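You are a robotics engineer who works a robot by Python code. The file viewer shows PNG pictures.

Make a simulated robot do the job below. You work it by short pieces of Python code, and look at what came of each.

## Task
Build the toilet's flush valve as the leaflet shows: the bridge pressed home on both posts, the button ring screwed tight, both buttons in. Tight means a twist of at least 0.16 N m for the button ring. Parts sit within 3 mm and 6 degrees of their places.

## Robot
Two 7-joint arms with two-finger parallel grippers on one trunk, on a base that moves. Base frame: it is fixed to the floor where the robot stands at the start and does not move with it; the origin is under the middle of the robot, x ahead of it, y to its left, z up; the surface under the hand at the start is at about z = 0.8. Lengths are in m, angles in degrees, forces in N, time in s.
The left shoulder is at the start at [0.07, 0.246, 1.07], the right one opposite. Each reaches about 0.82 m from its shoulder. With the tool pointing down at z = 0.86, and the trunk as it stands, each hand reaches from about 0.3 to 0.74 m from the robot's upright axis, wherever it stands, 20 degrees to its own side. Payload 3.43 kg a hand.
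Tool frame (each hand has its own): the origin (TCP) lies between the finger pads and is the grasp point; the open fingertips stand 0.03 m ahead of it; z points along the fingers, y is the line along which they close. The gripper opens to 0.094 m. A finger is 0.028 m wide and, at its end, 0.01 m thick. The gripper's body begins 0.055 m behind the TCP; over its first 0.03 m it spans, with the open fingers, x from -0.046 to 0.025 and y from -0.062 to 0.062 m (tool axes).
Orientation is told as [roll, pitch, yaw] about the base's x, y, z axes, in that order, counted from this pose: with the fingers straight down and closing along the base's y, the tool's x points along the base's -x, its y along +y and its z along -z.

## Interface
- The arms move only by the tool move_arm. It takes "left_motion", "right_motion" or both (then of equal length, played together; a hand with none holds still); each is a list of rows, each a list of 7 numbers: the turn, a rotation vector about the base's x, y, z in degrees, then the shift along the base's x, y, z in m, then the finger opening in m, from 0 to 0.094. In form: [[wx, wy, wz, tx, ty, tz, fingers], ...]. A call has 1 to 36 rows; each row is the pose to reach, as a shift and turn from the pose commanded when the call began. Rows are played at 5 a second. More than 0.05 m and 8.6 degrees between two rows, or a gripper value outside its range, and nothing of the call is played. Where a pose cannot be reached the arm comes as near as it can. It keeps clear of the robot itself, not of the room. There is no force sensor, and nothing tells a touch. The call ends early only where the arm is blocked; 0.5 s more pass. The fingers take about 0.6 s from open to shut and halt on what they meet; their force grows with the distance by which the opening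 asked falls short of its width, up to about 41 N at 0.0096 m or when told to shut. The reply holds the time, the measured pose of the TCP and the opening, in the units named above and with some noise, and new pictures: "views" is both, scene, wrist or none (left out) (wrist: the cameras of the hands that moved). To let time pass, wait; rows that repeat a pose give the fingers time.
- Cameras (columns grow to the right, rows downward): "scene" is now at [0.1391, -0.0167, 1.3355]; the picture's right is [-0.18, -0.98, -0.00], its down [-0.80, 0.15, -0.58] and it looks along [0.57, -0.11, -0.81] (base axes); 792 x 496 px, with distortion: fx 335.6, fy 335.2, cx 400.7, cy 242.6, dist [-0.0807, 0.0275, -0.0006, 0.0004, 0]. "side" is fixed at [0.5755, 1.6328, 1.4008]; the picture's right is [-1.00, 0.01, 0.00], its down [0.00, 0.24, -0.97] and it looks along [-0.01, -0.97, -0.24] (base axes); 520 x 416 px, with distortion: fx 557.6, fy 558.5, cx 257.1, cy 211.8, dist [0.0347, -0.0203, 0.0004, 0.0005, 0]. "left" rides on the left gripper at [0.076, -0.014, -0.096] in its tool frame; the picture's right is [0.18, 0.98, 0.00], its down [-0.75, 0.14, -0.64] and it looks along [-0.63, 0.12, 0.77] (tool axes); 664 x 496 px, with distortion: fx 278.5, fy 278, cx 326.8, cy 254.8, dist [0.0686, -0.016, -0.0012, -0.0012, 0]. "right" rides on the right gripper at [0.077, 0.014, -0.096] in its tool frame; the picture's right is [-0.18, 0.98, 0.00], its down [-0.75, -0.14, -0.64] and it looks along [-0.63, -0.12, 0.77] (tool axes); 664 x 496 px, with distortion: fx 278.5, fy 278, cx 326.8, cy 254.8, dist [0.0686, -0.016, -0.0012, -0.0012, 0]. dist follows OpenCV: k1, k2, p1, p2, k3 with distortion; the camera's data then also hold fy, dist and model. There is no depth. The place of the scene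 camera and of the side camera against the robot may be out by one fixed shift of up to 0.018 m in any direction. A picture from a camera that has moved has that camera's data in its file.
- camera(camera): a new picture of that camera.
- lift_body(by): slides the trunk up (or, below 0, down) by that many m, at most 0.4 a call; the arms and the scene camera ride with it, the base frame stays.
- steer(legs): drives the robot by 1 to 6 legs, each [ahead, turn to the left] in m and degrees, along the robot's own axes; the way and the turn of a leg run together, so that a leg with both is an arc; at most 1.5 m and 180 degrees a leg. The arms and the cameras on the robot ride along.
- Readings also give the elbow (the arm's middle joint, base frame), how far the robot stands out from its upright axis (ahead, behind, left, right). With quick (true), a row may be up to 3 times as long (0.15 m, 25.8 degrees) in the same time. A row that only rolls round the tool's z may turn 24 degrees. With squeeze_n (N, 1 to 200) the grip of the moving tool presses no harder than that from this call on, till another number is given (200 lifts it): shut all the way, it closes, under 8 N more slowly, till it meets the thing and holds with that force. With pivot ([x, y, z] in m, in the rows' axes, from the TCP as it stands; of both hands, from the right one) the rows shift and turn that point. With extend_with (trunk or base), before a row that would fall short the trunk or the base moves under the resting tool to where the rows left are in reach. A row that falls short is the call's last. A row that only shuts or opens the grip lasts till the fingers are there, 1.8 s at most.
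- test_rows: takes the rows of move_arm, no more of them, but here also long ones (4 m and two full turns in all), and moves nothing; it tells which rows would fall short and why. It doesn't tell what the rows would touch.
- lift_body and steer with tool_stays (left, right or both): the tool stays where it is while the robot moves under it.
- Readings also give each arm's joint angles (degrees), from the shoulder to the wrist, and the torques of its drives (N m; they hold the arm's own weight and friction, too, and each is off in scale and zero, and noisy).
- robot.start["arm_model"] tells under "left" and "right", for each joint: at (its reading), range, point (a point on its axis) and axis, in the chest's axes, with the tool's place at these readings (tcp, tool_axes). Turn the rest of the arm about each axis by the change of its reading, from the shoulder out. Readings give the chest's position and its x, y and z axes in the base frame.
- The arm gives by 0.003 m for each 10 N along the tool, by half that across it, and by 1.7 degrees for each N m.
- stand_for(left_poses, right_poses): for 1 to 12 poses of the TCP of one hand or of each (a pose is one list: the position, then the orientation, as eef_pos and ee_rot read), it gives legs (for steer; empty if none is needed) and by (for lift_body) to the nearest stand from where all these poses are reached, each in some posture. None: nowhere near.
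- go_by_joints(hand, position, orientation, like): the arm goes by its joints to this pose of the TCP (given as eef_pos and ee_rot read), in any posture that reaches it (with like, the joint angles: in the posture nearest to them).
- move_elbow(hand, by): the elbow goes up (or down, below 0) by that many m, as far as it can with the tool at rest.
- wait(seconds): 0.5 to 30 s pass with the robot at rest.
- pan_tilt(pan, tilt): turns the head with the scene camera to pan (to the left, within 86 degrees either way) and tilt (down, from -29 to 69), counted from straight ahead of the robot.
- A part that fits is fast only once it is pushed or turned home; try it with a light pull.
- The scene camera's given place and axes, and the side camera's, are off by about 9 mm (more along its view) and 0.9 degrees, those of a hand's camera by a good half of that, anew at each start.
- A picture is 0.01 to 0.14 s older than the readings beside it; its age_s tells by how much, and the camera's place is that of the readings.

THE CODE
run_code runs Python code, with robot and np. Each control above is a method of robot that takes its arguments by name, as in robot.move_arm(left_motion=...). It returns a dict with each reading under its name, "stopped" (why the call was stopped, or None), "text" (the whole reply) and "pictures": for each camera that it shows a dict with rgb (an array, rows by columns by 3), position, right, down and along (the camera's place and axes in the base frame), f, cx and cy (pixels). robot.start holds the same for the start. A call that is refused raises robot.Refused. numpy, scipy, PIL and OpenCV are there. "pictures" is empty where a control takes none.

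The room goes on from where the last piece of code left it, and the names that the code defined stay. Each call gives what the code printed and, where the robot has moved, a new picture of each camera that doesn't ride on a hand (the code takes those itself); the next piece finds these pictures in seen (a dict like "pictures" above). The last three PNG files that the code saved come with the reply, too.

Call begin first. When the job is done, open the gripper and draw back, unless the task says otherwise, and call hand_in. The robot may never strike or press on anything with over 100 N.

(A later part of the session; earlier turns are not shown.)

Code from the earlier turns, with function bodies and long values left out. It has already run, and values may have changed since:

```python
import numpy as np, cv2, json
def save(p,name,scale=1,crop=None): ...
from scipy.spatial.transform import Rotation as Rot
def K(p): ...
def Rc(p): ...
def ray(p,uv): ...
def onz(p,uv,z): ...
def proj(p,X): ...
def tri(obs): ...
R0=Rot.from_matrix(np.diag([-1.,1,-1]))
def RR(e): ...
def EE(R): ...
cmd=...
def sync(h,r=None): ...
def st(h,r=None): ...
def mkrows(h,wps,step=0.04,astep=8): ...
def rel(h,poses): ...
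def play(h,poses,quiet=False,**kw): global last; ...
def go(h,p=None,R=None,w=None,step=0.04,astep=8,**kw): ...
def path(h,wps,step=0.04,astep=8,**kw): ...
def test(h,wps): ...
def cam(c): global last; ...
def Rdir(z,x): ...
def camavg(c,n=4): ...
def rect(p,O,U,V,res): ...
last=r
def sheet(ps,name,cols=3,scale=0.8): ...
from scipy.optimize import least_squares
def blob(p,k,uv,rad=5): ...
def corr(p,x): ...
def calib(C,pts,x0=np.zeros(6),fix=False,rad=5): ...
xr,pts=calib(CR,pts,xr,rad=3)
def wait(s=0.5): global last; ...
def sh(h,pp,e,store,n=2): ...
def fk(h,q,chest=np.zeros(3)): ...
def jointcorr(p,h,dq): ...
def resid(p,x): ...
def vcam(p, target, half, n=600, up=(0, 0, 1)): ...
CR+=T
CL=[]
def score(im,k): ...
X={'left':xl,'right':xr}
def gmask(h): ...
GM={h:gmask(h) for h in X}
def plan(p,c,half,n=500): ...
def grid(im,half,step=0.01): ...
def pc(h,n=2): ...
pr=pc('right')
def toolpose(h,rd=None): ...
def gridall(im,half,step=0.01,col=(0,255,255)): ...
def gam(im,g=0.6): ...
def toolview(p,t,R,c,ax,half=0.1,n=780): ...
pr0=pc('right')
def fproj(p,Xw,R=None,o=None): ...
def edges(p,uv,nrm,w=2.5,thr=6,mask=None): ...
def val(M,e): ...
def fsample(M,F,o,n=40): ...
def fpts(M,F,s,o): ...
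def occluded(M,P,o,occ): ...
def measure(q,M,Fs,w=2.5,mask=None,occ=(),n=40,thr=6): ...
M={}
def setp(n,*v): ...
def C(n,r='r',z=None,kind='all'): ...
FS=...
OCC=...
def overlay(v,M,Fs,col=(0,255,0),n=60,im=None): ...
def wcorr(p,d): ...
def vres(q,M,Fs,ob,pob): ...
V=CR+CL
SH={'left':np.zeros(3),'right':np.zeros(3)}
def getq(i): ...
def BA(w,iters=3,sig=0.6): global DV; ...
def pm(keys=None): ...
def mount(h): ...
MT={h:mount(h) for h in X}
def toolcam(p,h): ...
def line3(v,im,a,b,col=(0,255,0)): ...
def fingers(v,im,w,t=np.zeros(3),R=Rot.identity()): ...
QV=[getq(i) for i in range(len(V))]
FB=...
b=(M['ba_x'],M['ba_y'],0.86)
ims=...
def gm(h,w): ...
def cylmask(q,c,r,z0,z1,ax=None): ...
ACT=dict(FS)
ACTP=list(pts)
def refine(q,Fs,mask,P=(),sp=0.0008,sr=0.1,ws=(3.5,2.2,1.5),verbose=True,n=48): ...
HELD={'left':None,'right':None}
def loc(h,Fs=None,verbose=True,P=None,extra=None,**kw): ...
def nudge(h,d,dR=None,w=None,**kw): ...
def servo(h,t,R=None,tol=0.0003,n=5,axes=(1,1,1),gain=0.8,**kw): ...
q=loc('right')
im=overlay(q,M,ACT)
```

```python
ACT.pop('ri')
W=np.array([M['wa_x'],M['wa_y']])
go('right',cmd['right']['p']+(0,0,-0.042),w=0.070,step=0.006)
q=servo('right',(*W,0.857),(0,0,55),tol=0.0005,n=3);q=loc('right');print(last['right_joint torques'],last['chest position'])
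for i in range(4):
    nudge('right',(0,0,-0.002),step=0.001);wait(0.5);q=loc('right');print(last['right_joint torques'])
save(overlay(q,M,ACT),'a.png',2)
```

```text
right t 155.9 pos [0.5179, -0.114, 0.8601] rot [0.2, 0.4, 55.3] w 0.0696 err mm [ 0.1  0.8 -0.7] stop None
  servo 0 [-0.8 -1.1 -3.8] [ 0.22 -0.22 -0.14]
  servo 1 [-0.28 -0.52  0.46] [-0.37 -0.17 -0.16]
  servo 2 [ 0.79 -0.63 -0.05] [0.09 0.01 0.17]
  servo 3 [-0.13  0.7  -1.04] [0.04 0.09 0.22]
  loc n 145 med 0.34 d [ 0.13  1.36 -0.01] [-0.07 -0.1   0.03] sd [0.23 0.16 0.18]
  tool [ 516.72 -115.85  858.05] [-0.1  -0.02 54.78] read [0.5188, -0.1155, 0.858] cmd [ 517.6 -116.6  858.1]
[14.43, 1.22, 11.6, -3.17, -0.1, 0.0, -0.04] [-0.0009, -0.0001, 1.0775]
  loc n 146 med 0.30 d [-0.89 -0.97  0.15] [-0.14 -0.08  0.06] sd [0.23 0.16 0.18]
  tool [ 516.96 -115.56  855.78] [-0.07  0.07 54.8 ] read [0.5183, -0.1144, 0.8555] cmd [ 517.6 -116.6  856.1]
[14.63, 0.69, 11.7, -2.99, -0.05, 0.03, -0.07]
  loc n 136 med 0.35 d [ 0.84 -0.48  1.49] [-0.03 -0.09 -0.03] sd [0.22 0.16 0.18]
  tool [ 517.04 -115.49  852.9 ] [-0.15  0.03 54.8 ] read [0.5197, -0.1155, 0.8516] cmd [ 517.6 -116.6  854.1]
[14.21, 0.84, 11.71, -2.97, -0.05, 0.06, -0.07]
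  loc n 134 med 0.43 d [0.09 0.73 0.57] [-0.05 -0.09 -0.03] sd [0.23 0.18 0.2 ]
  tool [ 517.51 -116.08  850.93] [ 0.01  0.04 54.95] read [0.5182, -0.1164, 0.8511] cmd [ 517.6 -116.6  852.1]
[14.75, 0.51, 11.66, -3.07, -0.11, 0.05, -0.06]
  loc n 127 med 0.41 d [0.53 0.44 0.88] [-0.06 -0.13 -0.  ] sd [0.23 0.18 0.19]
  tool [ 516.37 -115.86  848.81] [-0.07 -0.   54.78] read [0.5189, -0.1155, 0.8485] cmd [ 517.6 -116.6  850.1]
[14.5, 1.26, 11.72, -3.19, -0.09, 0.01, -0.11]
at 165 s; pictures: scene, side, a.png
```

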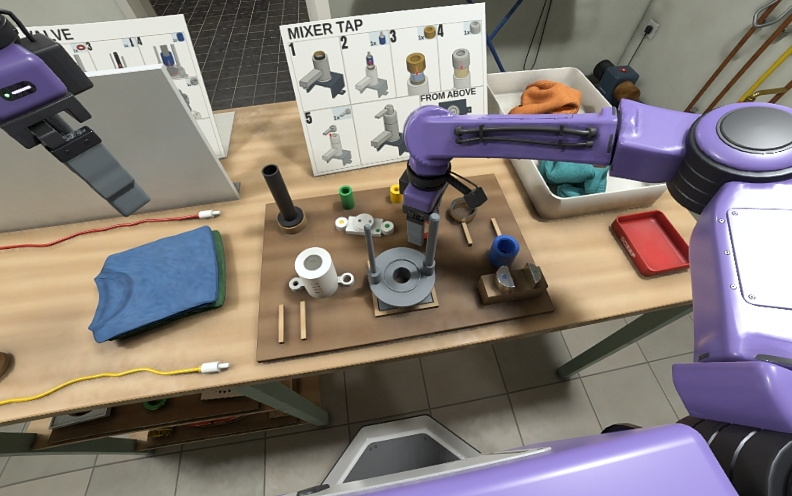

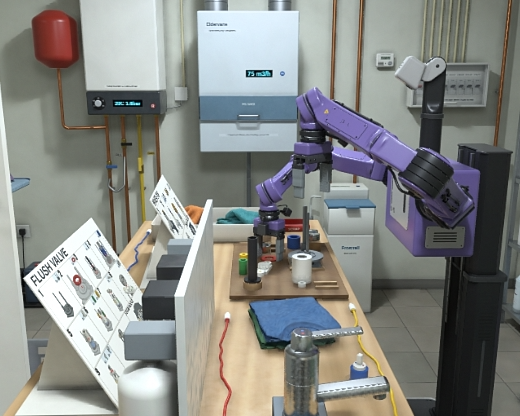

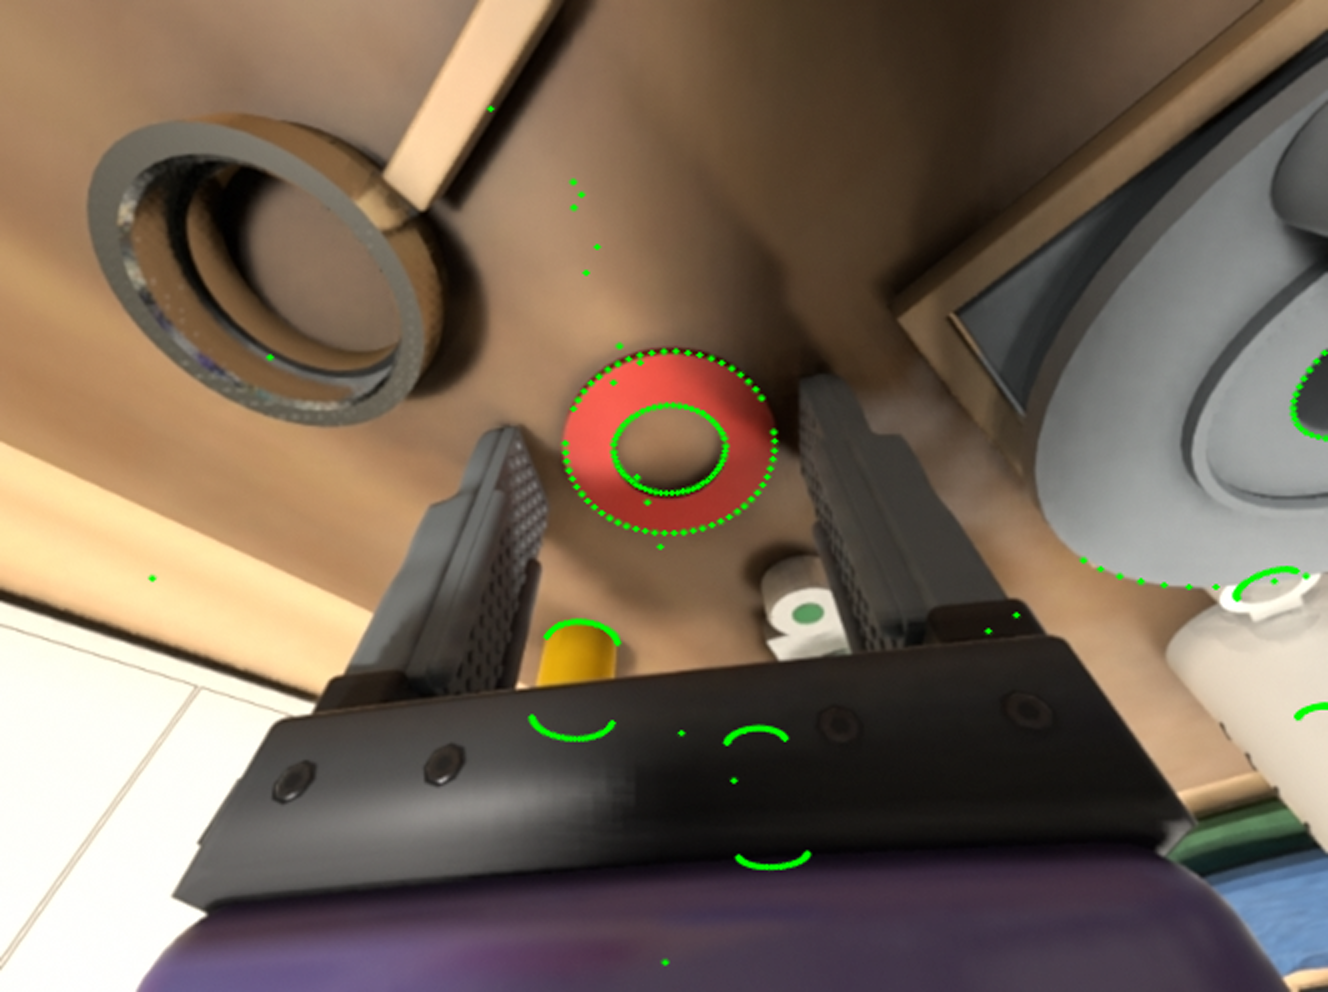

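```python
def overlay(v,M,Fs,col=(0,255,0),n=60,im=None):
    im=v['rgb'].copy() if im is None else im;o=v['position'];R=Rc(v)
    for k,F in Fs.items():
        s=fsample(M,F,o,n)
        if len(s)==0: continue
        P=fpts(M,F,s,o);Pc=(P-o)@R;P=P[(Pc[:,2]>0.01)&(np.hypot(Pc[:,0],Pc[:,1])<1.8*Pc[:,2])]
        for u in fproj(v,P): cv2.circle(im,(int(round(u[0]*8)),int(round(u[1]*8))),6,col,-1,cv2.LINE_AA,3)
    return im
for i in range(2):
    nudge('right',(0,0,-0.001),step=0.001);wait(0.5);q=loc('right');print(last['right_joint torques'])
```

```text
loc n 128 med 0.37 d [0.14 0.39 0.1 ] [-0.06 -0.06 -0.03] sd [0.22 0.18 0.19]
  tool [ 516.58 -115.79  847.74] [-0.1  -0.01 54.83] read [0.5184, -0.1167, 0.8476] cmd [ 517.6 -116.6  849.1]
[14.57, 0.7, 11.58, -3.2, -0.14, -0.01, -0.03]
  loc n 125 med 0.38 d [ 0.25 -0.03  0.45] [-0.05 -0.1   0.02] sd [0.22 0.17 0.18]
  tool [ 516.63 -115.68  846.58] [-0.09  0.01 54.76] read [0.5186, -0.1165, 0.8459] cmd [ 517.6 -116.6  848.1]
[14.24, 1.0, 11.6, -3.11, -0.06, 0.0, -0.12]
at 167 s; pictures: scene, side
```

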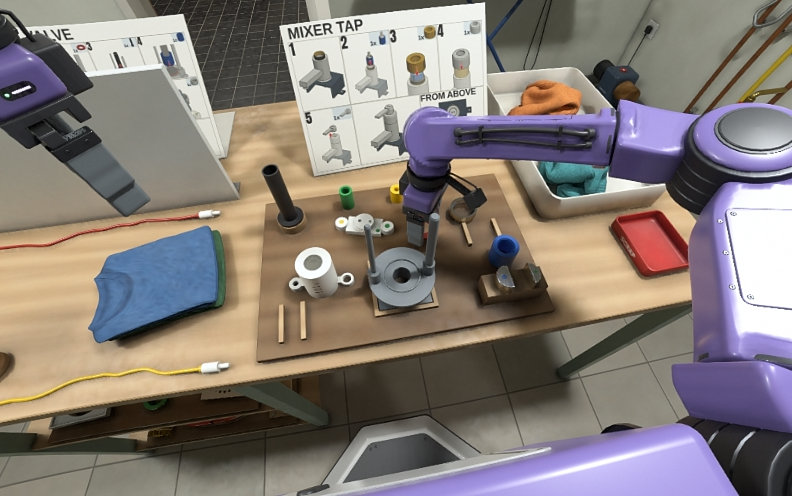

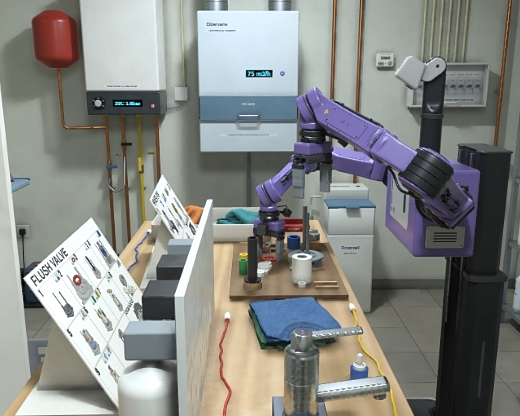

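```python
def tq(h,n=3):
    return np.mean([wait(0.5)[h+'_joint torques'] for i in range(n)],0)
def force(h,dt):
    _,_,axs,ps=fk(h,last[h+'_joint angles'],np.array(last['chest position']));t=np.array(last[h+'_eef_pos'])
    J=np.cross(axs,t-ps);wt=np.array([1/.25,1/.25,1/.12,1/.12,1/.05,1/.05,1/.05])
    return -np.linalg.lstsq(J*wt[:,None],dt*wt,rcond=None)[0]   # force of the world on the tool
t0=tq('right')
for i in range(4):
    nudge('right',(0,0,-0.001),step=0.001);t1=tq('right',2);q=loc('right');F=force('right',t1-t0);print(t1,F)
    if F[2]>2.5: break
```

```text
loc n 127 med 0.35 d [ 0.21 -0.06  0.41] [-0.05 -0.09  0.03] sd [0.22 0.17 0.19]
  tool [ 516.71 -115.69  846.56] [-0.11 -0.01 54.77] read [0.5187, -0.1165, 0.8459] cmd [ 517.6 -116.6  847.1]
[13.6    0.78  10.685 -2.515 -0.095  0.045 -0.075] [ 0.2702 -0.0914  2.8478]
at 170 s; pictures: scene, side
```

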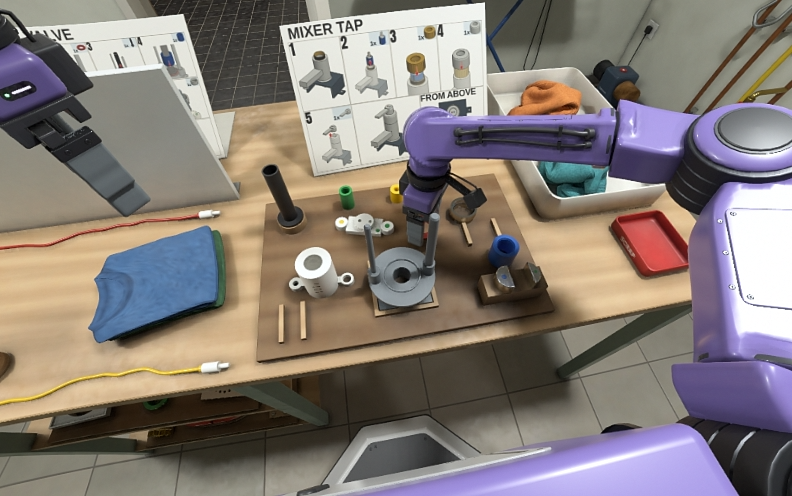

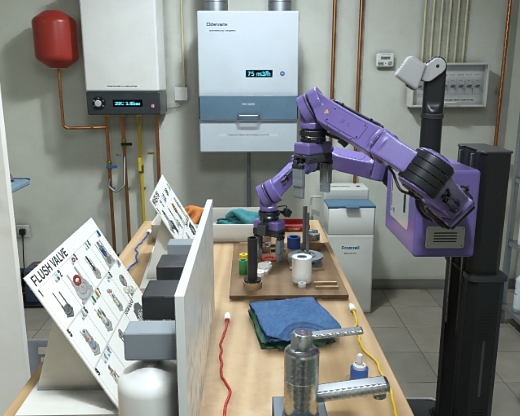

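```python
TIP=0.8466-M['mat']
nudge('right',(0,0,0.001),step=0.001)
def grip(h,w,sq=None,n=3):
    kw={} if sq is None else {'squeeze_n':sq}
    r=play(h,[(cmd[h]['p'],cmd[h]['R'],w)]*n,quiet=True,**kw);print('width',r[h+'_width']);return r
grip('right',0.0,15,5);wait(0.5);qg=loc('right');print(last['right_width'])
nudge('right',(0,0,0.03),step=0.005);wait(0.5);p=pc('right');print(last['right_width'])
sheet([qg,p],'a.png',2,1.2)
```

```text
width 0.0545
  loc n 91 med 0.50 d [-0.2   1.26 -0.52] [-0.03 -0.03 -0.08] sd [0.25 0.2  0.2 ]
  tool [ 516.81 -114.34  845.68] [-0.    0.08 54.74] read [0.5189, -0.1162, 0.8468] cmd [ 517.6 -116.6  848.1]
0.0545
0.0545
at 176 s; pictures: scene, side, a.png
```

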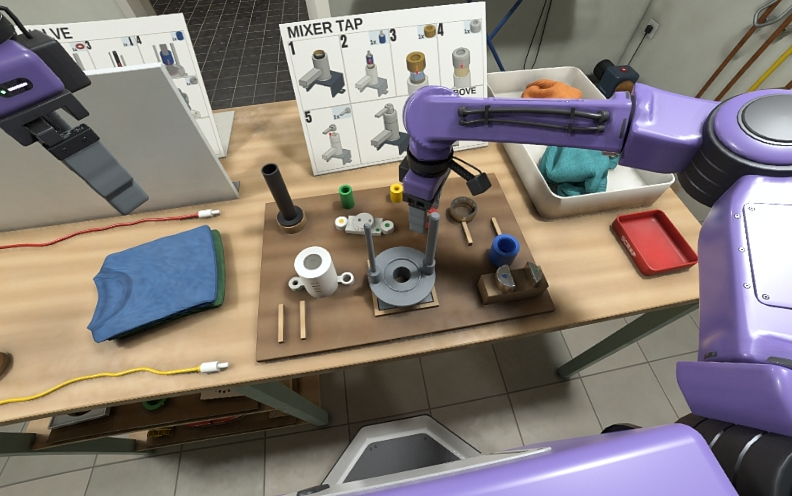

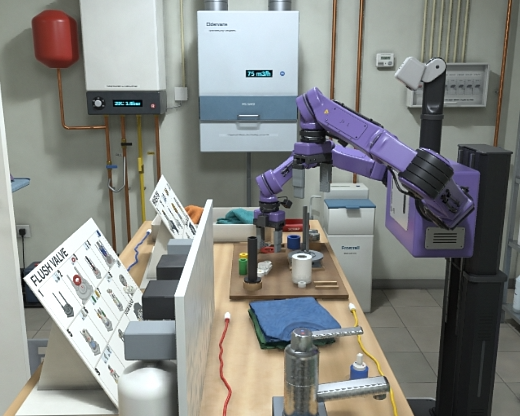

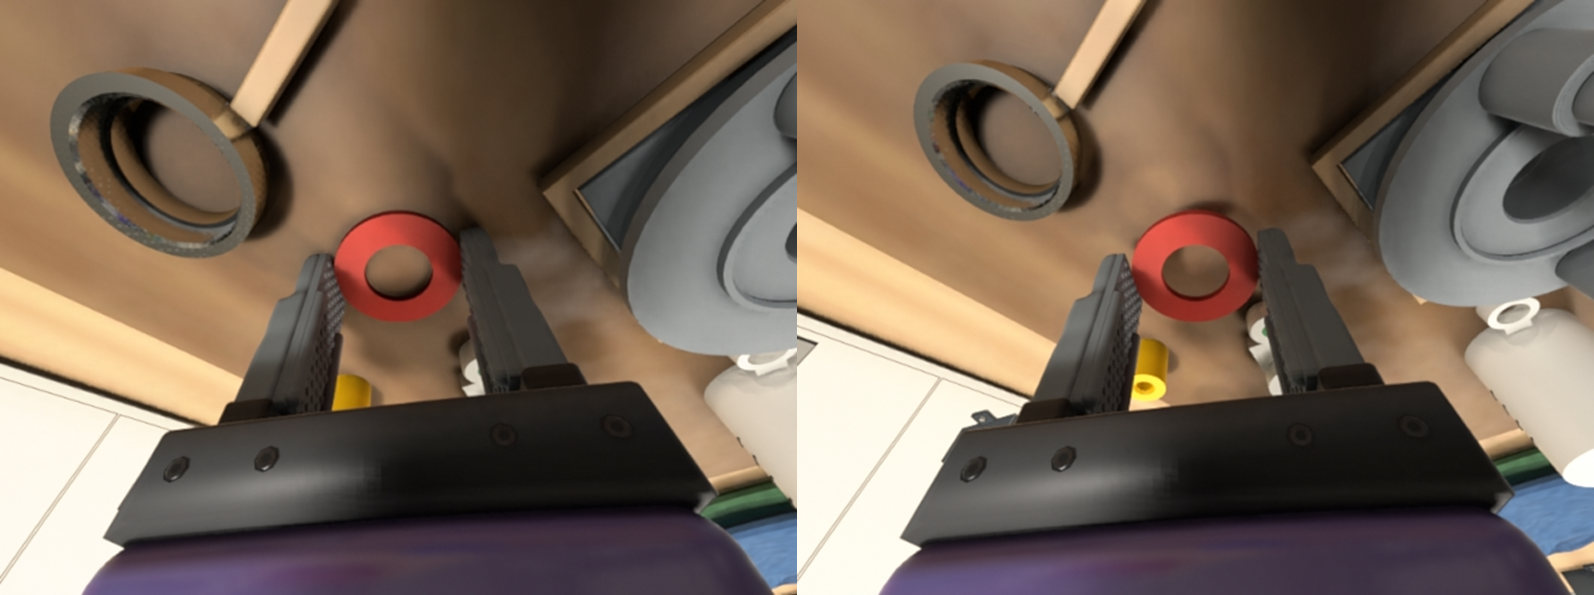

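```python
def heldcam(p,h):
    q=dict(p);q['position']=R0.apply(MT[h][0]);q['right'],q['down'],q['along']=(R0*MT[h][1]).as_matrix().T;return q
def fit(qs,Mo,Fs,free,masks=None,ws=(4,2.5,1.5),n=60,occ=(),thr=6,prior=0.01):
    if not isinstance(qs,list): qs=[qs];masks=[masks]
    if masks is None: masks=[q.get('mask') for q in qs]
    x0=np.array([Mo[k] for k in free])
    for w in ws:
        obs=[measure(q,Mo,Fs,w,m,occ,n,thr) for q,m in zip(qs,masks)]
        def f(x):
            Mo.update(zip(free,x));return np.concatenate([vres(q,Mo,Fs,ob,[]) for q,ob in zip(qs,obs)]+[(x-x0)/prior])
        s=least_squares(f,np.array([Mo[k] for k in free]),loss='cauchy',f_scale=0.25*w,x_scale=0.001);r=f(s.x)
    sd=np.sqrt(np.diag(np.linalg.pinv(s.jac.T@s.jac)))*0.7
    print('  fit n',len(r)-len(free),'med %.2f'%np.median(abs(r)),{k:f'{Mo[k]*1e3:.2f}({e*1e3:.2f})' for k,e in zip(free,sd)})
    return Mo
Hm={'x':0,'y':0,'z':M['wa_z']-0.8466,'zb':-TIP,'r':M['wa_r'],'ri':M['wa_ri']}
HF={'a':('c','x','y','z','r','far'),'b':('c','x','y','zb','r','near'),'c':('c','x','y','z','ri','near'),'d':('c','x','y','zb','ri','far')}
hq=heldcam(p,'right');fit(hq,Hm,HF,['x','y'],gm('right',0.0545));fit(hq,dict(Hm),HF,['x','y','z','zb'],gm('right',0.0545))
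HELD['right']=cylmask(hq,(Hm['x'],Hm['y']),0.029,-0.029,-0.024)
for k in ('wa','wab','wai','waib'): ACT.pop(k)
B=np.array([M['ba_x'],M['ba_y']])
def tcp_for(xy,off,yaw): return np.array(xy)-Rot.from_euler('z',yaw,degrees=True).apply([off[0],off[1],0])[:2]
tg=tcp_for(B,(Hm['x'],Hm['y']),55);print(tg)
go('right',(*cmd['right']['p'][:2],1.07),step=0.03);go('right',(*tg,1.07),step=0.02);go('right',(*tg,1.0),step=0.008)
q=servo('right',(*tg,0.995),(0,0,55),tol=0.0006,n=3);q=loc('right')
im=overlay(q,M,ACT);im[q['mask']]//=2;save(im,'a.png',2);save(overlay(vcam(hq,(0,0,-0.028),0.04),Hm,HF),'b.png')
```

```text
fit n 94 med 0.40 {'x': '-0.16(0.11)', 'y': '-0.73(0.15)'}
  fit n 95 med 0.21 {'x': '-0.35(0.27)', 'y': '-0.86(0.11)', 'z': '-24.39(0.43)', 'zb': '-29.01(0.42)'}
[ 0.4019 -0.0524]
right t 177.6 pos [0.5195, -0.1161, 1.0686] rot [0.0, 0.1, 54.8] w 0.0545 err mm [ 1.9  0.5 -1.4] stop None
right t 179.6 pos [0.4025, -0.0547, 1.0661] rot [0.0, 0.1, 54.8] w 0.0545 err mm [ 0.6 -2.3 -3.9] stop None
right t 181.8 pos [0.4031, -0.051, 0.9986] rot [0.0, 0.1, 54.8] w 0.0545 err mm [ 1.2  1.4 -1.4] stop None
  servo 0 [ 0.39 -0.86 -4.8 ] [ 0.06 -0.1   0.16]
  servo 1 [ 0.61  0.23 -0.51] [-0.   -0.02 -0.3 ]
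  servo 2 [-0.62  0.33 -0.34] [ 0.03 -0.05  0.16]
  servo 3 [0.32 0.01 0.83] [ 0.05 -0.04  0.13]
  loc n 132 med 0.14 d [0.2  0.05 0.95] [ 0.05 -0.02 -0.03] sd [0.26 0.19 0.4 ]
  tool [401.6  -52.4  994.18] [ 0.    0.07 54.86] read [0.4034, -0.0523, 0.9938] cmd [402.2 -52.6 995.5]
at 185 s; pictures: scene, side, a.png, b.png
```

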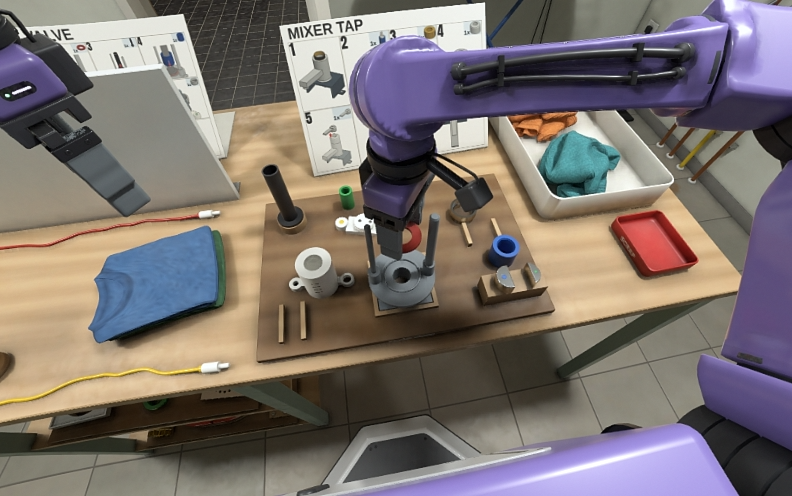

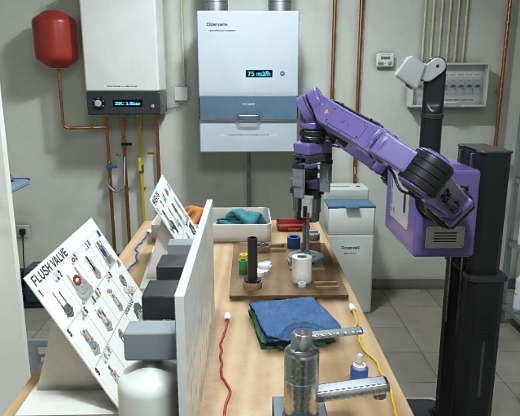

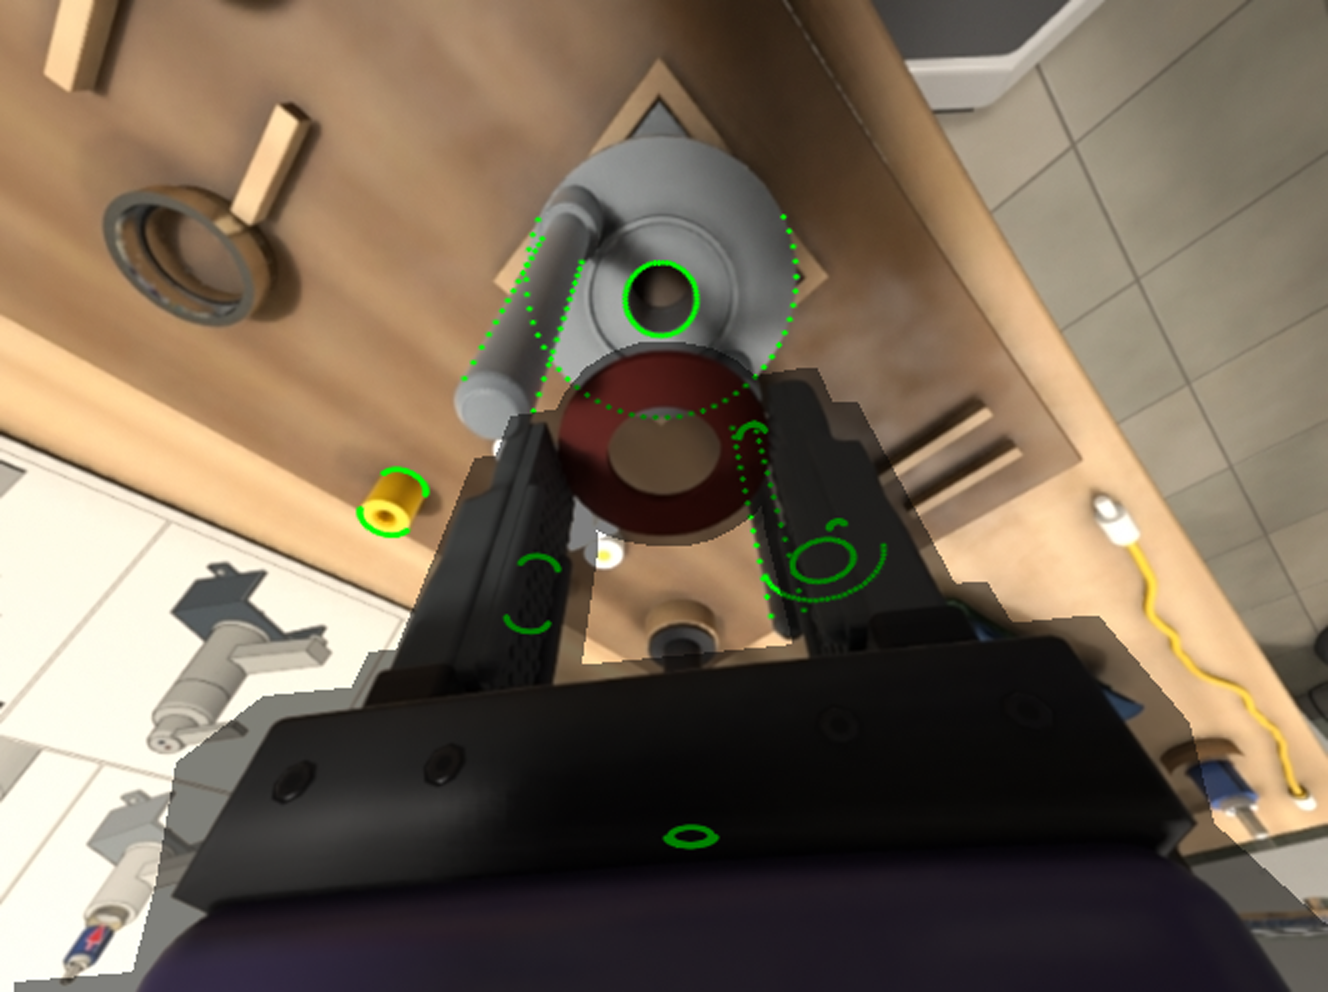

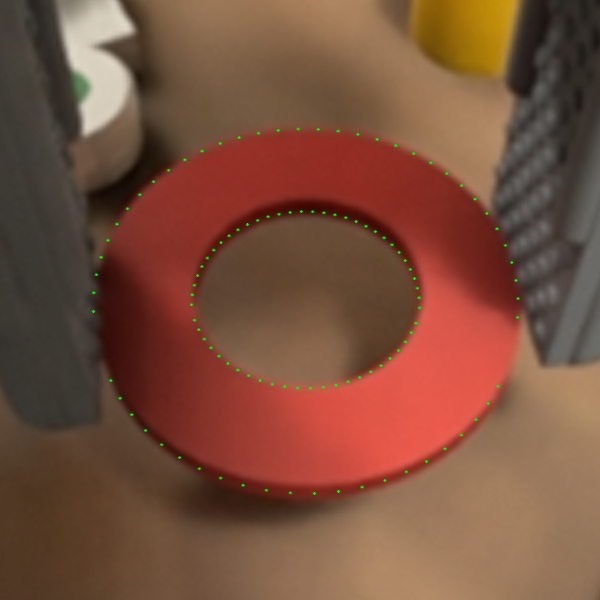

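```python
def descend(h,dz,ds=0.003,flim=4,vec=(0,0,-1),show=True,base=None,lat=6):
    vec=np.array(vec,float);done=0;hist=[] if base is None else [base];log=[]
    while done<dz-1e-6:
        d=min(ds,dz-done);nudge(h,vec*d,step=0.002);done+=d
        t=np.array(last[h+'_joint torques'])
        if last['stopped']: print('stopped');return False
        if hist:
            ref=np.mean(hist[-4:-1],0) if len(hist)>3 else np.mean(hist[:2],0)
            F=force(h,t-ref)
            if -F@vec>flim*0.7 or np.linalg.norm(F-vec*(F@vec))>lat:
                t=tq(h,2);F=force(h,t-ref)
            log.append(f"{cmd[h]['p'][2]*1e3:.0f}:{-F@vec:.1f}")
            if -F@vec>flim or np.linalg.norm(F-vec*(F@vec))>lat:
                print(' '.join(log));print('CONTACT',F,'cmd',cmd[h]['p'],'read',last[h+'_eef_pos']);descend.ref=ref;return False
        hist.append(t)
    descend.ref=np.mean(hist[-3:],0)
    if show: print(' '.join(log))
    return True
go('right',cmd['right']['p']+(0,0,-0.03),step=0.005)
ok=descend('right',0.04);wait(0.5);q=loc('right')
im=overlay(q,M,ACT);save(gam(im),'a.png',2)
```

```text
right t 187.2 pos [0.403, -0.0514, 0.9644] rot [0.0, 0.0, 54.8] w 0.0545 err mm [ 0.8  1.2 -1.1] stop None
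959:0.2 956:-0.3 953:-0.5 950:-0.7 947:-1.7 944:-0.0 941:0.7 938:0.5 935:0.2 932:0.6 929:-0.7 926:-0.3 925:-0.7
  loc n 38 med 0.22 d [-0.27  0.66  0.04] [-0.    0.    0.04] sd [0.27 0.14 0.45]
  tool [400.69 -52.01 924.33] [ 0.07  0.16 54.8 ] read [0.4033, -0.0524, 0.9247] cmd [402.2 -52.6 925.5]
at 198 s; pictures: scene, side, a.png
```

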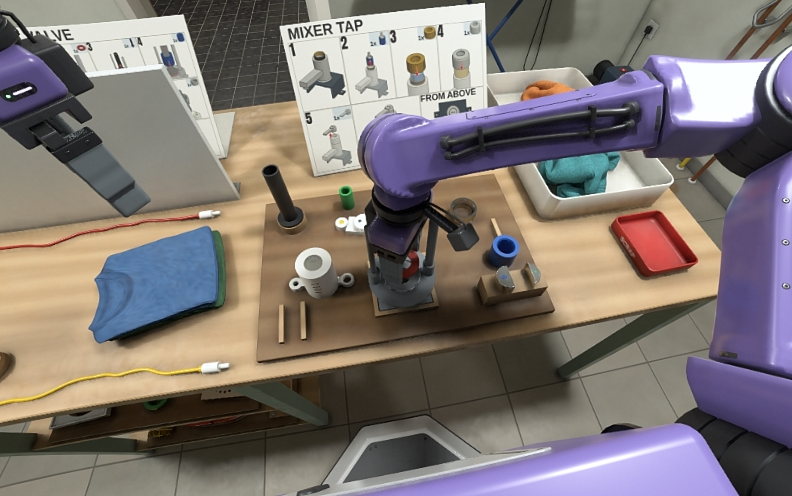

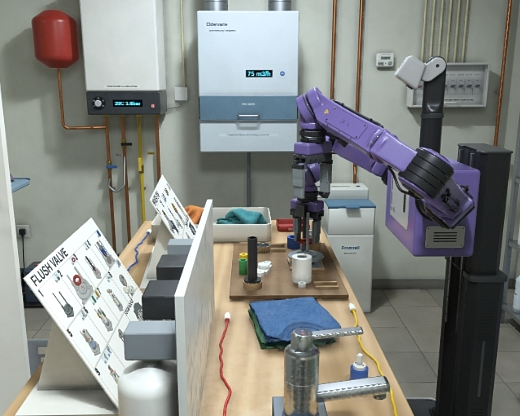

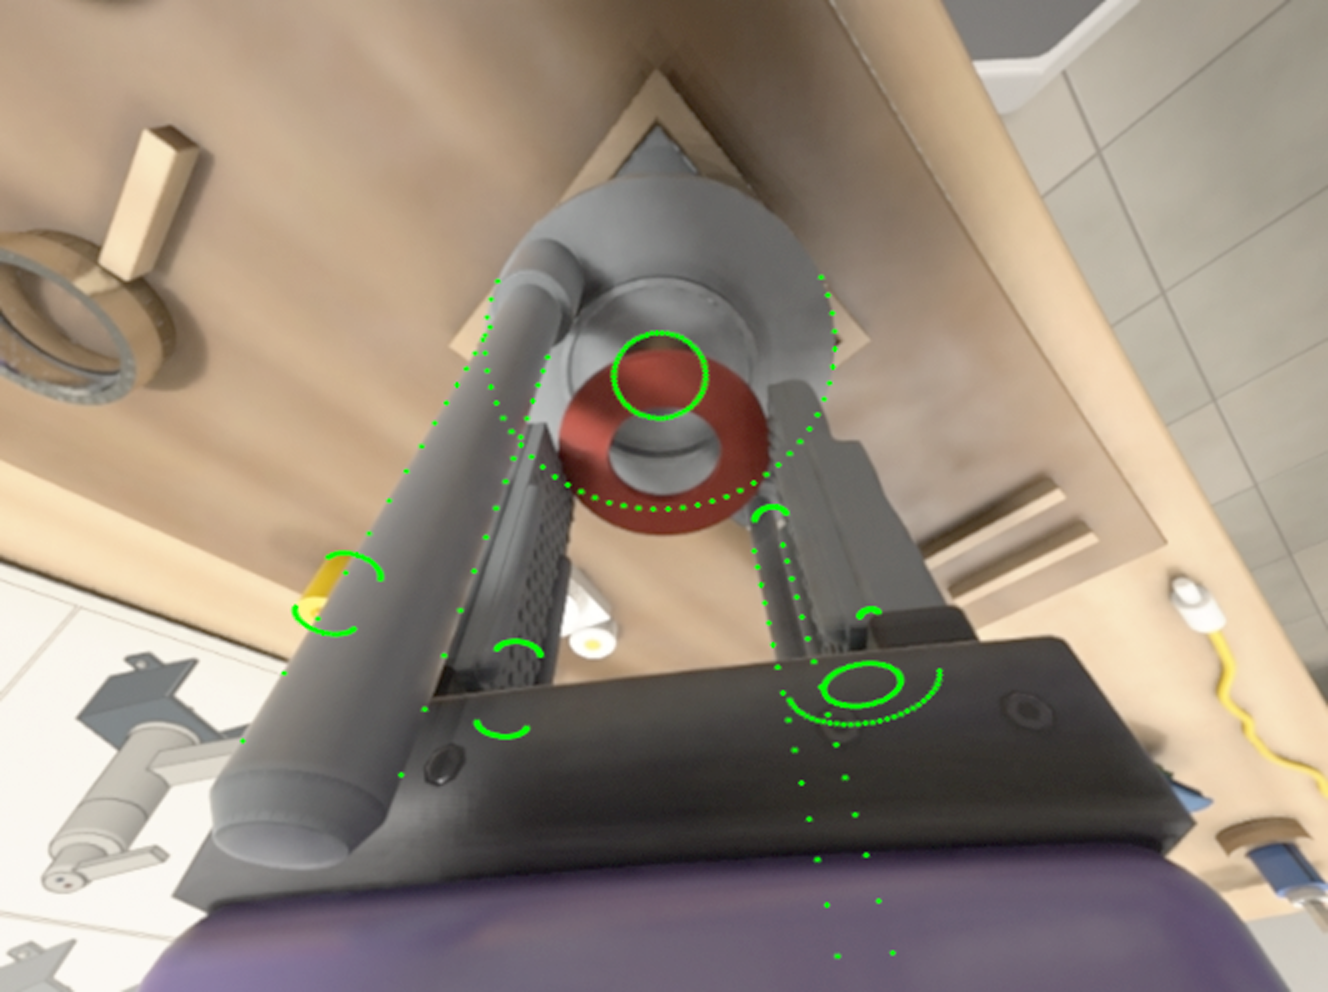

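```python
_fs,_fp=fsample,fpts
def fsample(M,F,o,n=40):
    if F[0]=='s':
        a,b=np.array(F[1](M)),np.array(F[2](M));d=b-a;out=np.array([d[1],-d[0],0]);side=(o-a)@out
        if (F[3]=='far' and side>0) or (F[3]=='near' and side<0): return np.zeros((0,2))
        k=max(4,n//3);return np.c_[np.linspace(0.05,0.95,k),np.zeros(k)]
    return _fs(M,F,o,n)
def fpts(M,F,s,o):
    if F[0]=='s':
        a,b=np.array(F[1](M)),np.array(F[2](M));return a+(b-a)*s[:,:1]
    return _fp(M,F,s,o)
def rectF(n,kind='all',z='z'):
    def cr(i):
        sx,sy=[(-1,-1),(1,-1),(1,1),(-1,1)][i%4]
        def f(M):
            a=M[n+'_a'];x,y=sx*M[n+'_hx'],sy*M[n+'_hy'];return (M[n+'_x']+x*np.cos(a)-y*np.sin(a),M[n+'_y']+x*np.sin(a)+y*np.cos(a),M[n+'_'+z])
        return f
    return {f'{n}{z}{i}':('s',cr(i),cr(i+1),kind) for i in range(4)}
print(tri([(QV[1],((746-531)/.8,39/.8)),(q,(327.5/1*0+0,0))]) if 0 else '')
M.update(fx_x=M['ba_x'],fx_y=M['ba_y'],fx_hx=0.0545,fx_hy=0.0545,fx_a=0.,fx_z=0.824,ba_zb=0.845)
NF={**rectF('fx'),'bab':('c','ba_x','ba_y','ba_zb','ba_r','near')}
for i,v in enumerate(QV): v['mask']=GM[V[i]['hand']]
sheet([overlay(vcam(v,(*B,0.83),0.085,520),M,NF) for v in (QV[1],QV[10],q)],'a.png',3,1)
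```

```text
at 198 s; pictures: a.png
```

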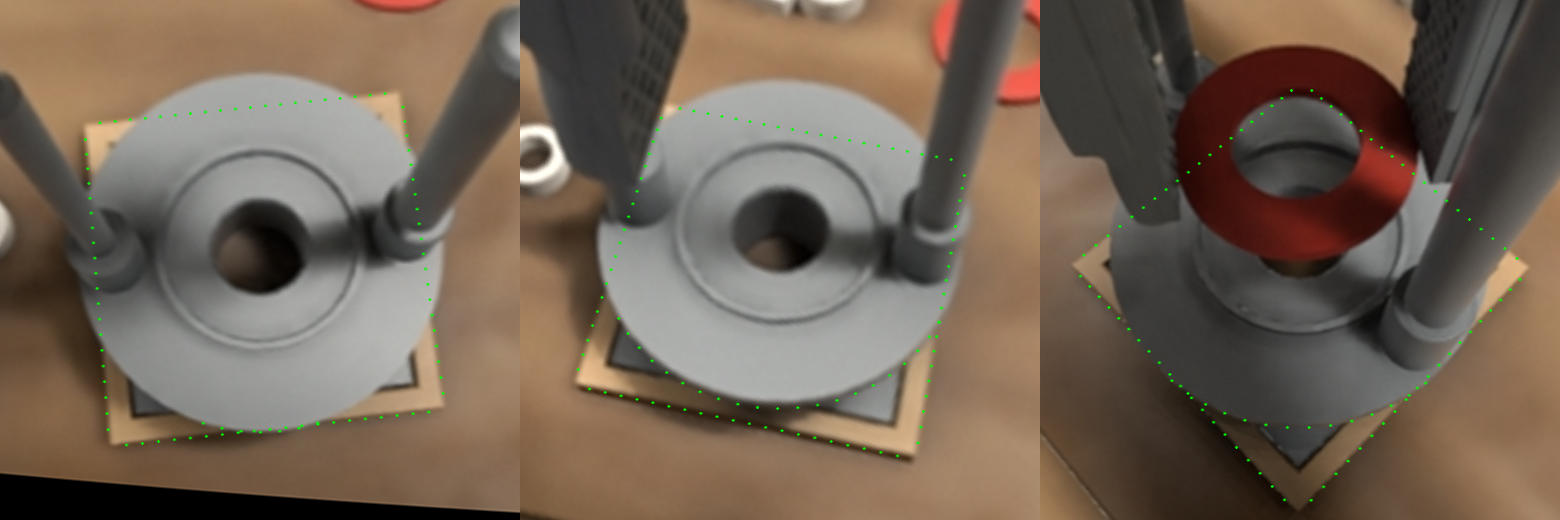

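```python
OCC[-1]=('ba_x','ba_y',0.843,0.853,0.058)
NF=rectF('fx')
fit(QV,M,NF,['fx_x','fx_y','fx_hx','fx_hy','fx_a','fx_z'],occ=OCC,ws=(3,2,1.5))
fit(QV,M,{'ba':C('ba',kind='near')},['ba_r'],occ=OCC,ws=(2,1.5)) if 0 else None
print('strip1',tri([(QV[2],(186,79)),(QV[6],(244,196))]),tri([(QV[2],(124,91)),(QV[12],(292,152))]))
ims=[gridall(plan(v,(0.47,-0.05,0.825),0.27,780),0.27) for v in (QV[1],QV[22])]
sheet(ims,'a.png',2,1)
```

```text
fit n 715 med 0.14 {'fx_x': '402.51(0.05)', 'fx_y': '-52.81(0.05)', 'fx_hx': '53.67(0.05)', 'fx_hy': '53.86(0.05)', 'fx_a': '0.42(0.87)', 'fx_z': '824.70(0.16)'}
strip1 (array([ 0.4597, -0.1822,  0.8419]), [0.0014, 0.0014]) (array([ 0.4554, -0.2552,  0.8154]), [0.0055, 0.0055])
at 198 s; pictures: a.png
```

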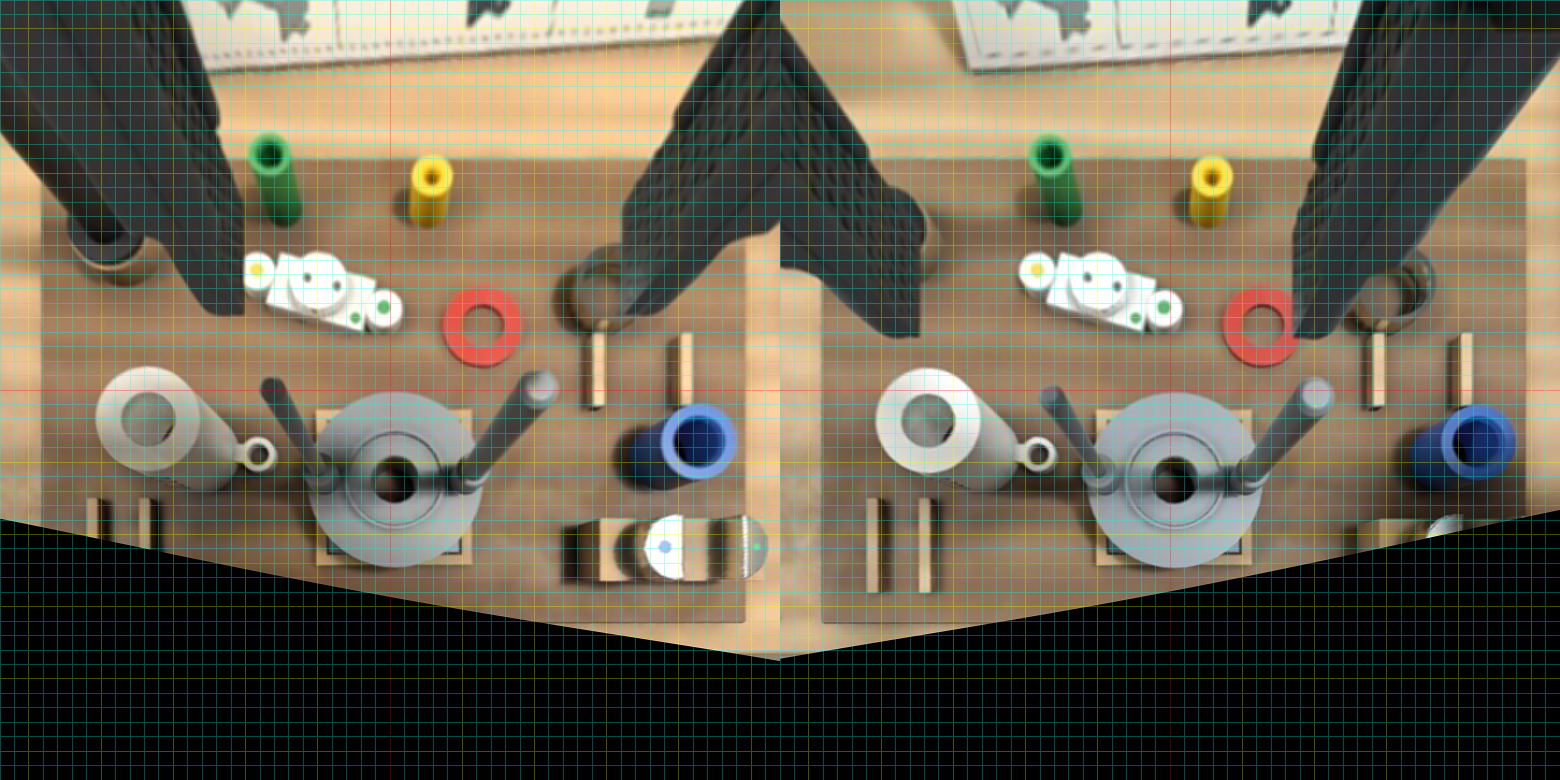

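```python
for n,x,y,hx,hy,z in [('s1',0.4845,-0.194,0.025,0.004,0.825),('s2',0.4845,-0.255,0.025,0.004,0.825),('s3',0.3625,0.1555,0.0325,0.004,0.825),('s4',0.3625,0.120,0.0325,0.004,0.825),('mt',0.473,-0.053,0.164,0.25,0.817)]:
    M.update({n+'_x':x,n+'_y':y,n+'_hx':hx,n+'_hy':hy,n+'_a':0.,n+'_z':z})
    F=rectF(n,'far' if n=='mt' else 'all');fit(QV,M,F,[n+'_'+a for a in('x','y','hx','hy','z')],occ=OCC+[('fl_x','fl_y',0.815,0.858,0.025)],ws=(3,2,1.5));NF.update(F)
ACT.update(NF);ACT['ban']=C('ba',kind='near')
q=loc('right');save(gam(overlay(q,M,ACT)),'a.png',2)
```

```text
fit n 2167 med 0.10 {'s1_x': '482.60(0.03)', 's1_y': '-193.01(0.04)', 's1_hx': '24.76(0.03)', 's1_hy': '3.91(0.03)', 's1_z': '828.71(0.08)'}
  fit n 1635 med 0.10 {'s2_x': '482.76(0.04)', 's2_y': '-252.99(0.06)', 's2_hx': '24.71(0.03)', 's2_hy': '3.90(0.03)', 's2_z': '828.74(0.10)'}
  fit n 668 med 0.12 {'s3_x': '362.29(0.05)', 's3_y': '155.25(0.08)', 's3_hx': '32.67(0.05)', 's3_hy': '3.88(0.05)', 's3_z': '826.01(0.13)'}
  fit n 624 med 0.11 {'s4_x': '362.30(0.05)', 's4_y': '119.24(0.08)', 's4_hx': '32.69(0.05)', 's4_hy': '3.88(0.05)', 's4_z': '825.96(0.13)'}
  fit n 1183 med 0.13 {'mt_x': '472.52(0.06)', 'mt_y': '-52.62(0.05)', 'mt_hx': '165.22(0.09)', 'mt_hy': '250.46(0.11)', 'mt_z': '815.92(0.15)'}
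  loc n 221 med 0.16 d [-0.16  0.64 -0.33] [ 0.01 -0.02  0.06] sd [0.21 0.1  0.13]
  tool [400.81 -51.99 923.99] [ 0.06  0.14 54.83] read [0.4033, -0.0524, 0.9247] cmd [402.2 -52.6 925.5]
at 198 s; pictures: a.png
```

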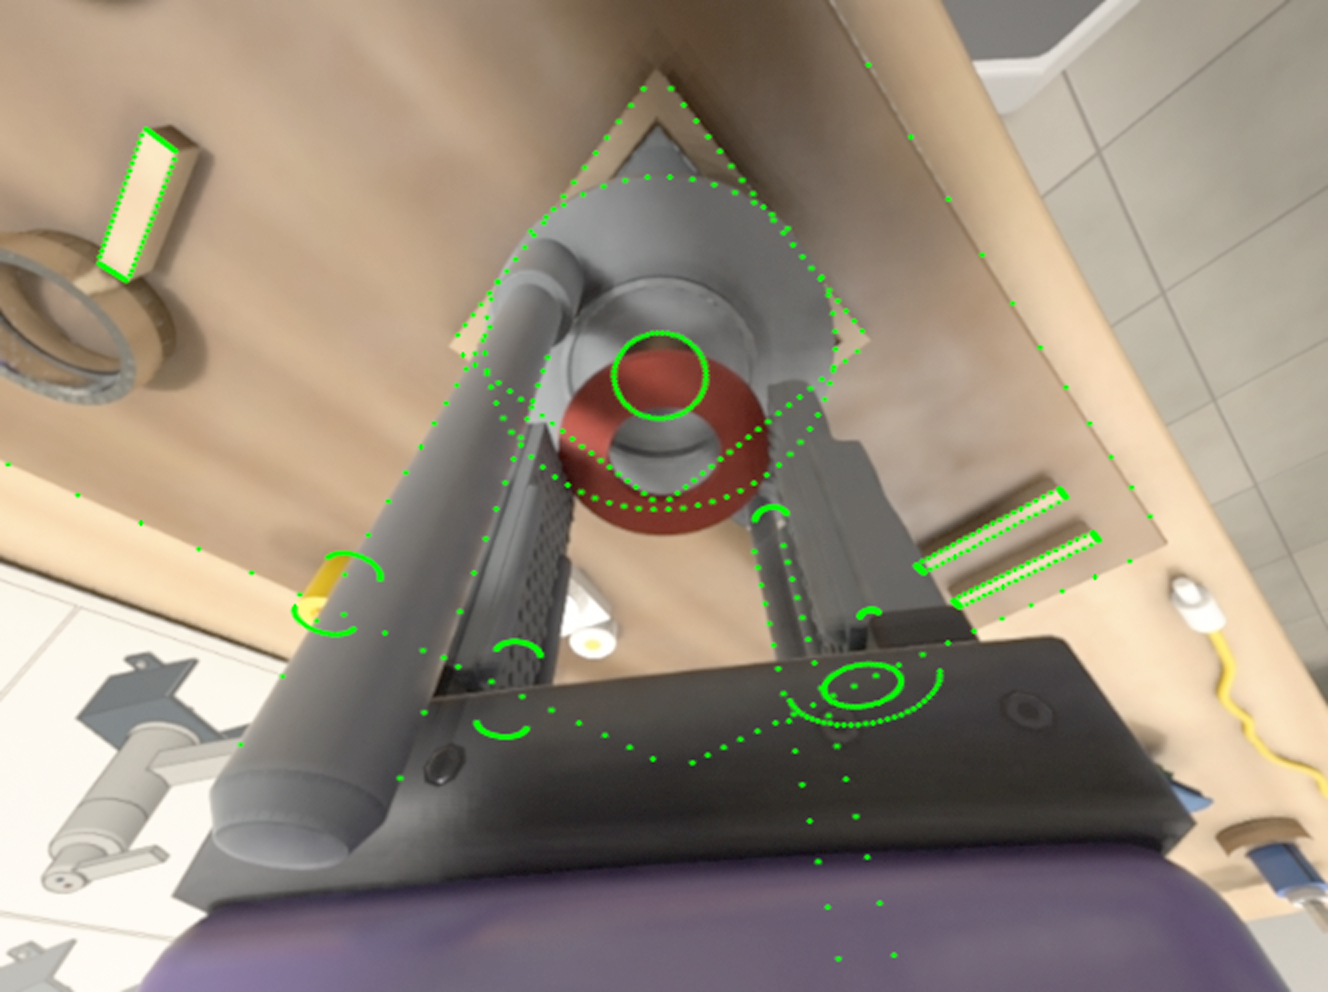

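```python
TIP=0.030;MAT=0.8166
Hm.update(z=-0.0246,zb=-0.0295);hq=heldcam(q,'right');fit(hq,Hm,HF,['x','y'],gm('right',0.0545));tg=tcp_for(B,(Hm['x'],Hm['y']),54.9)
nudge('right',(*(tg-q['t'][:2])*0.8,0))
ok=descend('right',0.035)
if ok:
    q=servo('right',(*tg,0.888),None,tol=0.0003,n=4,axes=(1,1,0));q=loc('right')
    save(gam(vcam(q,(*B,0.855),0.05,800)['rgb']),'a.png')
```

```text
fit n 95 med 0.25 {'x': '-0.26(0.08)', 'y': '-0.96(0.10)'}
919:0.2 916:-0.3 913:-0.5 910:-0.3 907:0.2 904:-0.2 901:0.0 898:-0.3 895:0.4 892:-0.1 890:0.1
  servo 0 [-0.57  0.17 -0.  ] [0. 0. 0.]
  servo 1 [-0.57  0.16 -0.  ] [0. 0. 0.]
  servo 2 [-0.57  0.17 -0.  ] [0. 0. 0.]
  servo 3 [ 0.3  -0.07 -0.  ] [0. 0. 0.]
  servo 4 [ 0.3  -0.07 -0.  ] [0. 0. 0.]
  loc n 170 med 0.22 d [0.27 0.77 0.06] [-0.05  0.02  0.02] sd [0.23 0.1  0.14]
  tool [401.49 -52.09 888.99] [ 0.02  0.14 54.83] read [0.4028, -0.0516, 0.8889] cmd [401.9 -52.4 890.5]
at 211 s; pictures: scene, side, a.png
```

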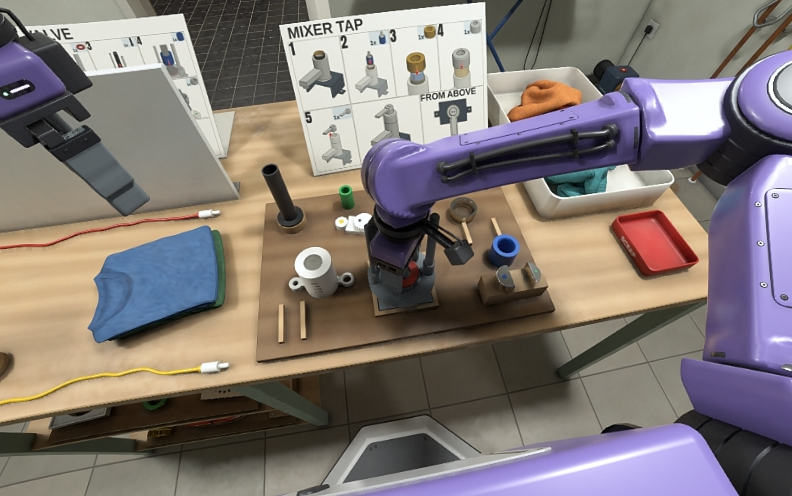

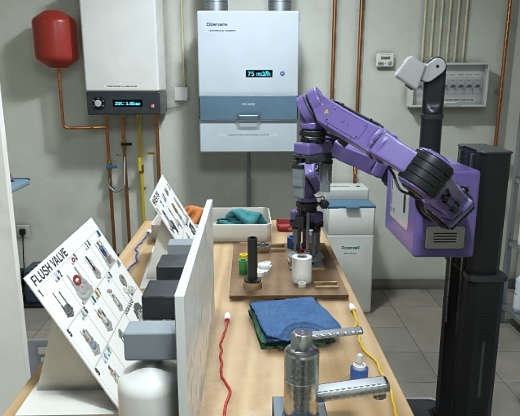

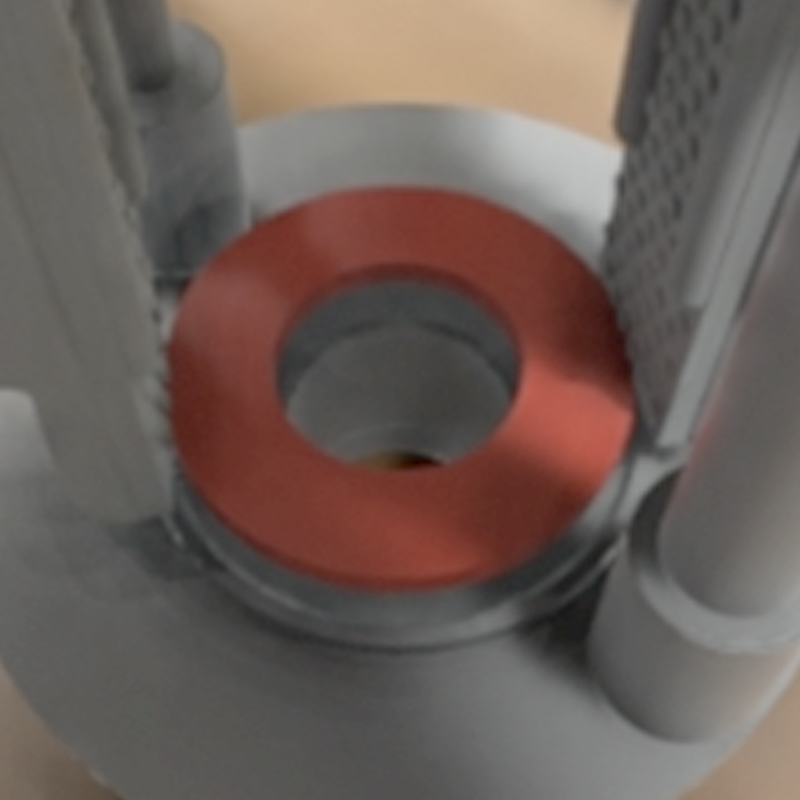

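```python
ok=descend('right',0.009,ds=0.001,flim=2.2,base=descend.ref);q=loc('right')
print(tg-q['t'][:2])
save(gam(vcam(q,(*B,0.855),0.05,800)['rgb']),'a.png')
```

```text
889:0.5 888:-1.0 887:-0.3 886:-0.3 885:-2.3 884:1.1 883:6.1
CONTACT [ 0.8157 -0.1856  6.1018] cmd [ 0.4019 -0.0524  0.8835] read [0.403, -0.0525, 0.8833]
  loc n 143 med 0.19 d [-0.42  0.61 -0.05] [0.01 0.02 0.01] sd [0.24 0.18 0.15]
  tool [401.8  -51.51 882.94] [ 0.    0.09 54.82] read [0.403, -0.0525, 0.8833] cmd [401.9 -52.4 883.5]
[ 0.     -0.0006]
at 216 s; pictures: scene, side, a.png
```

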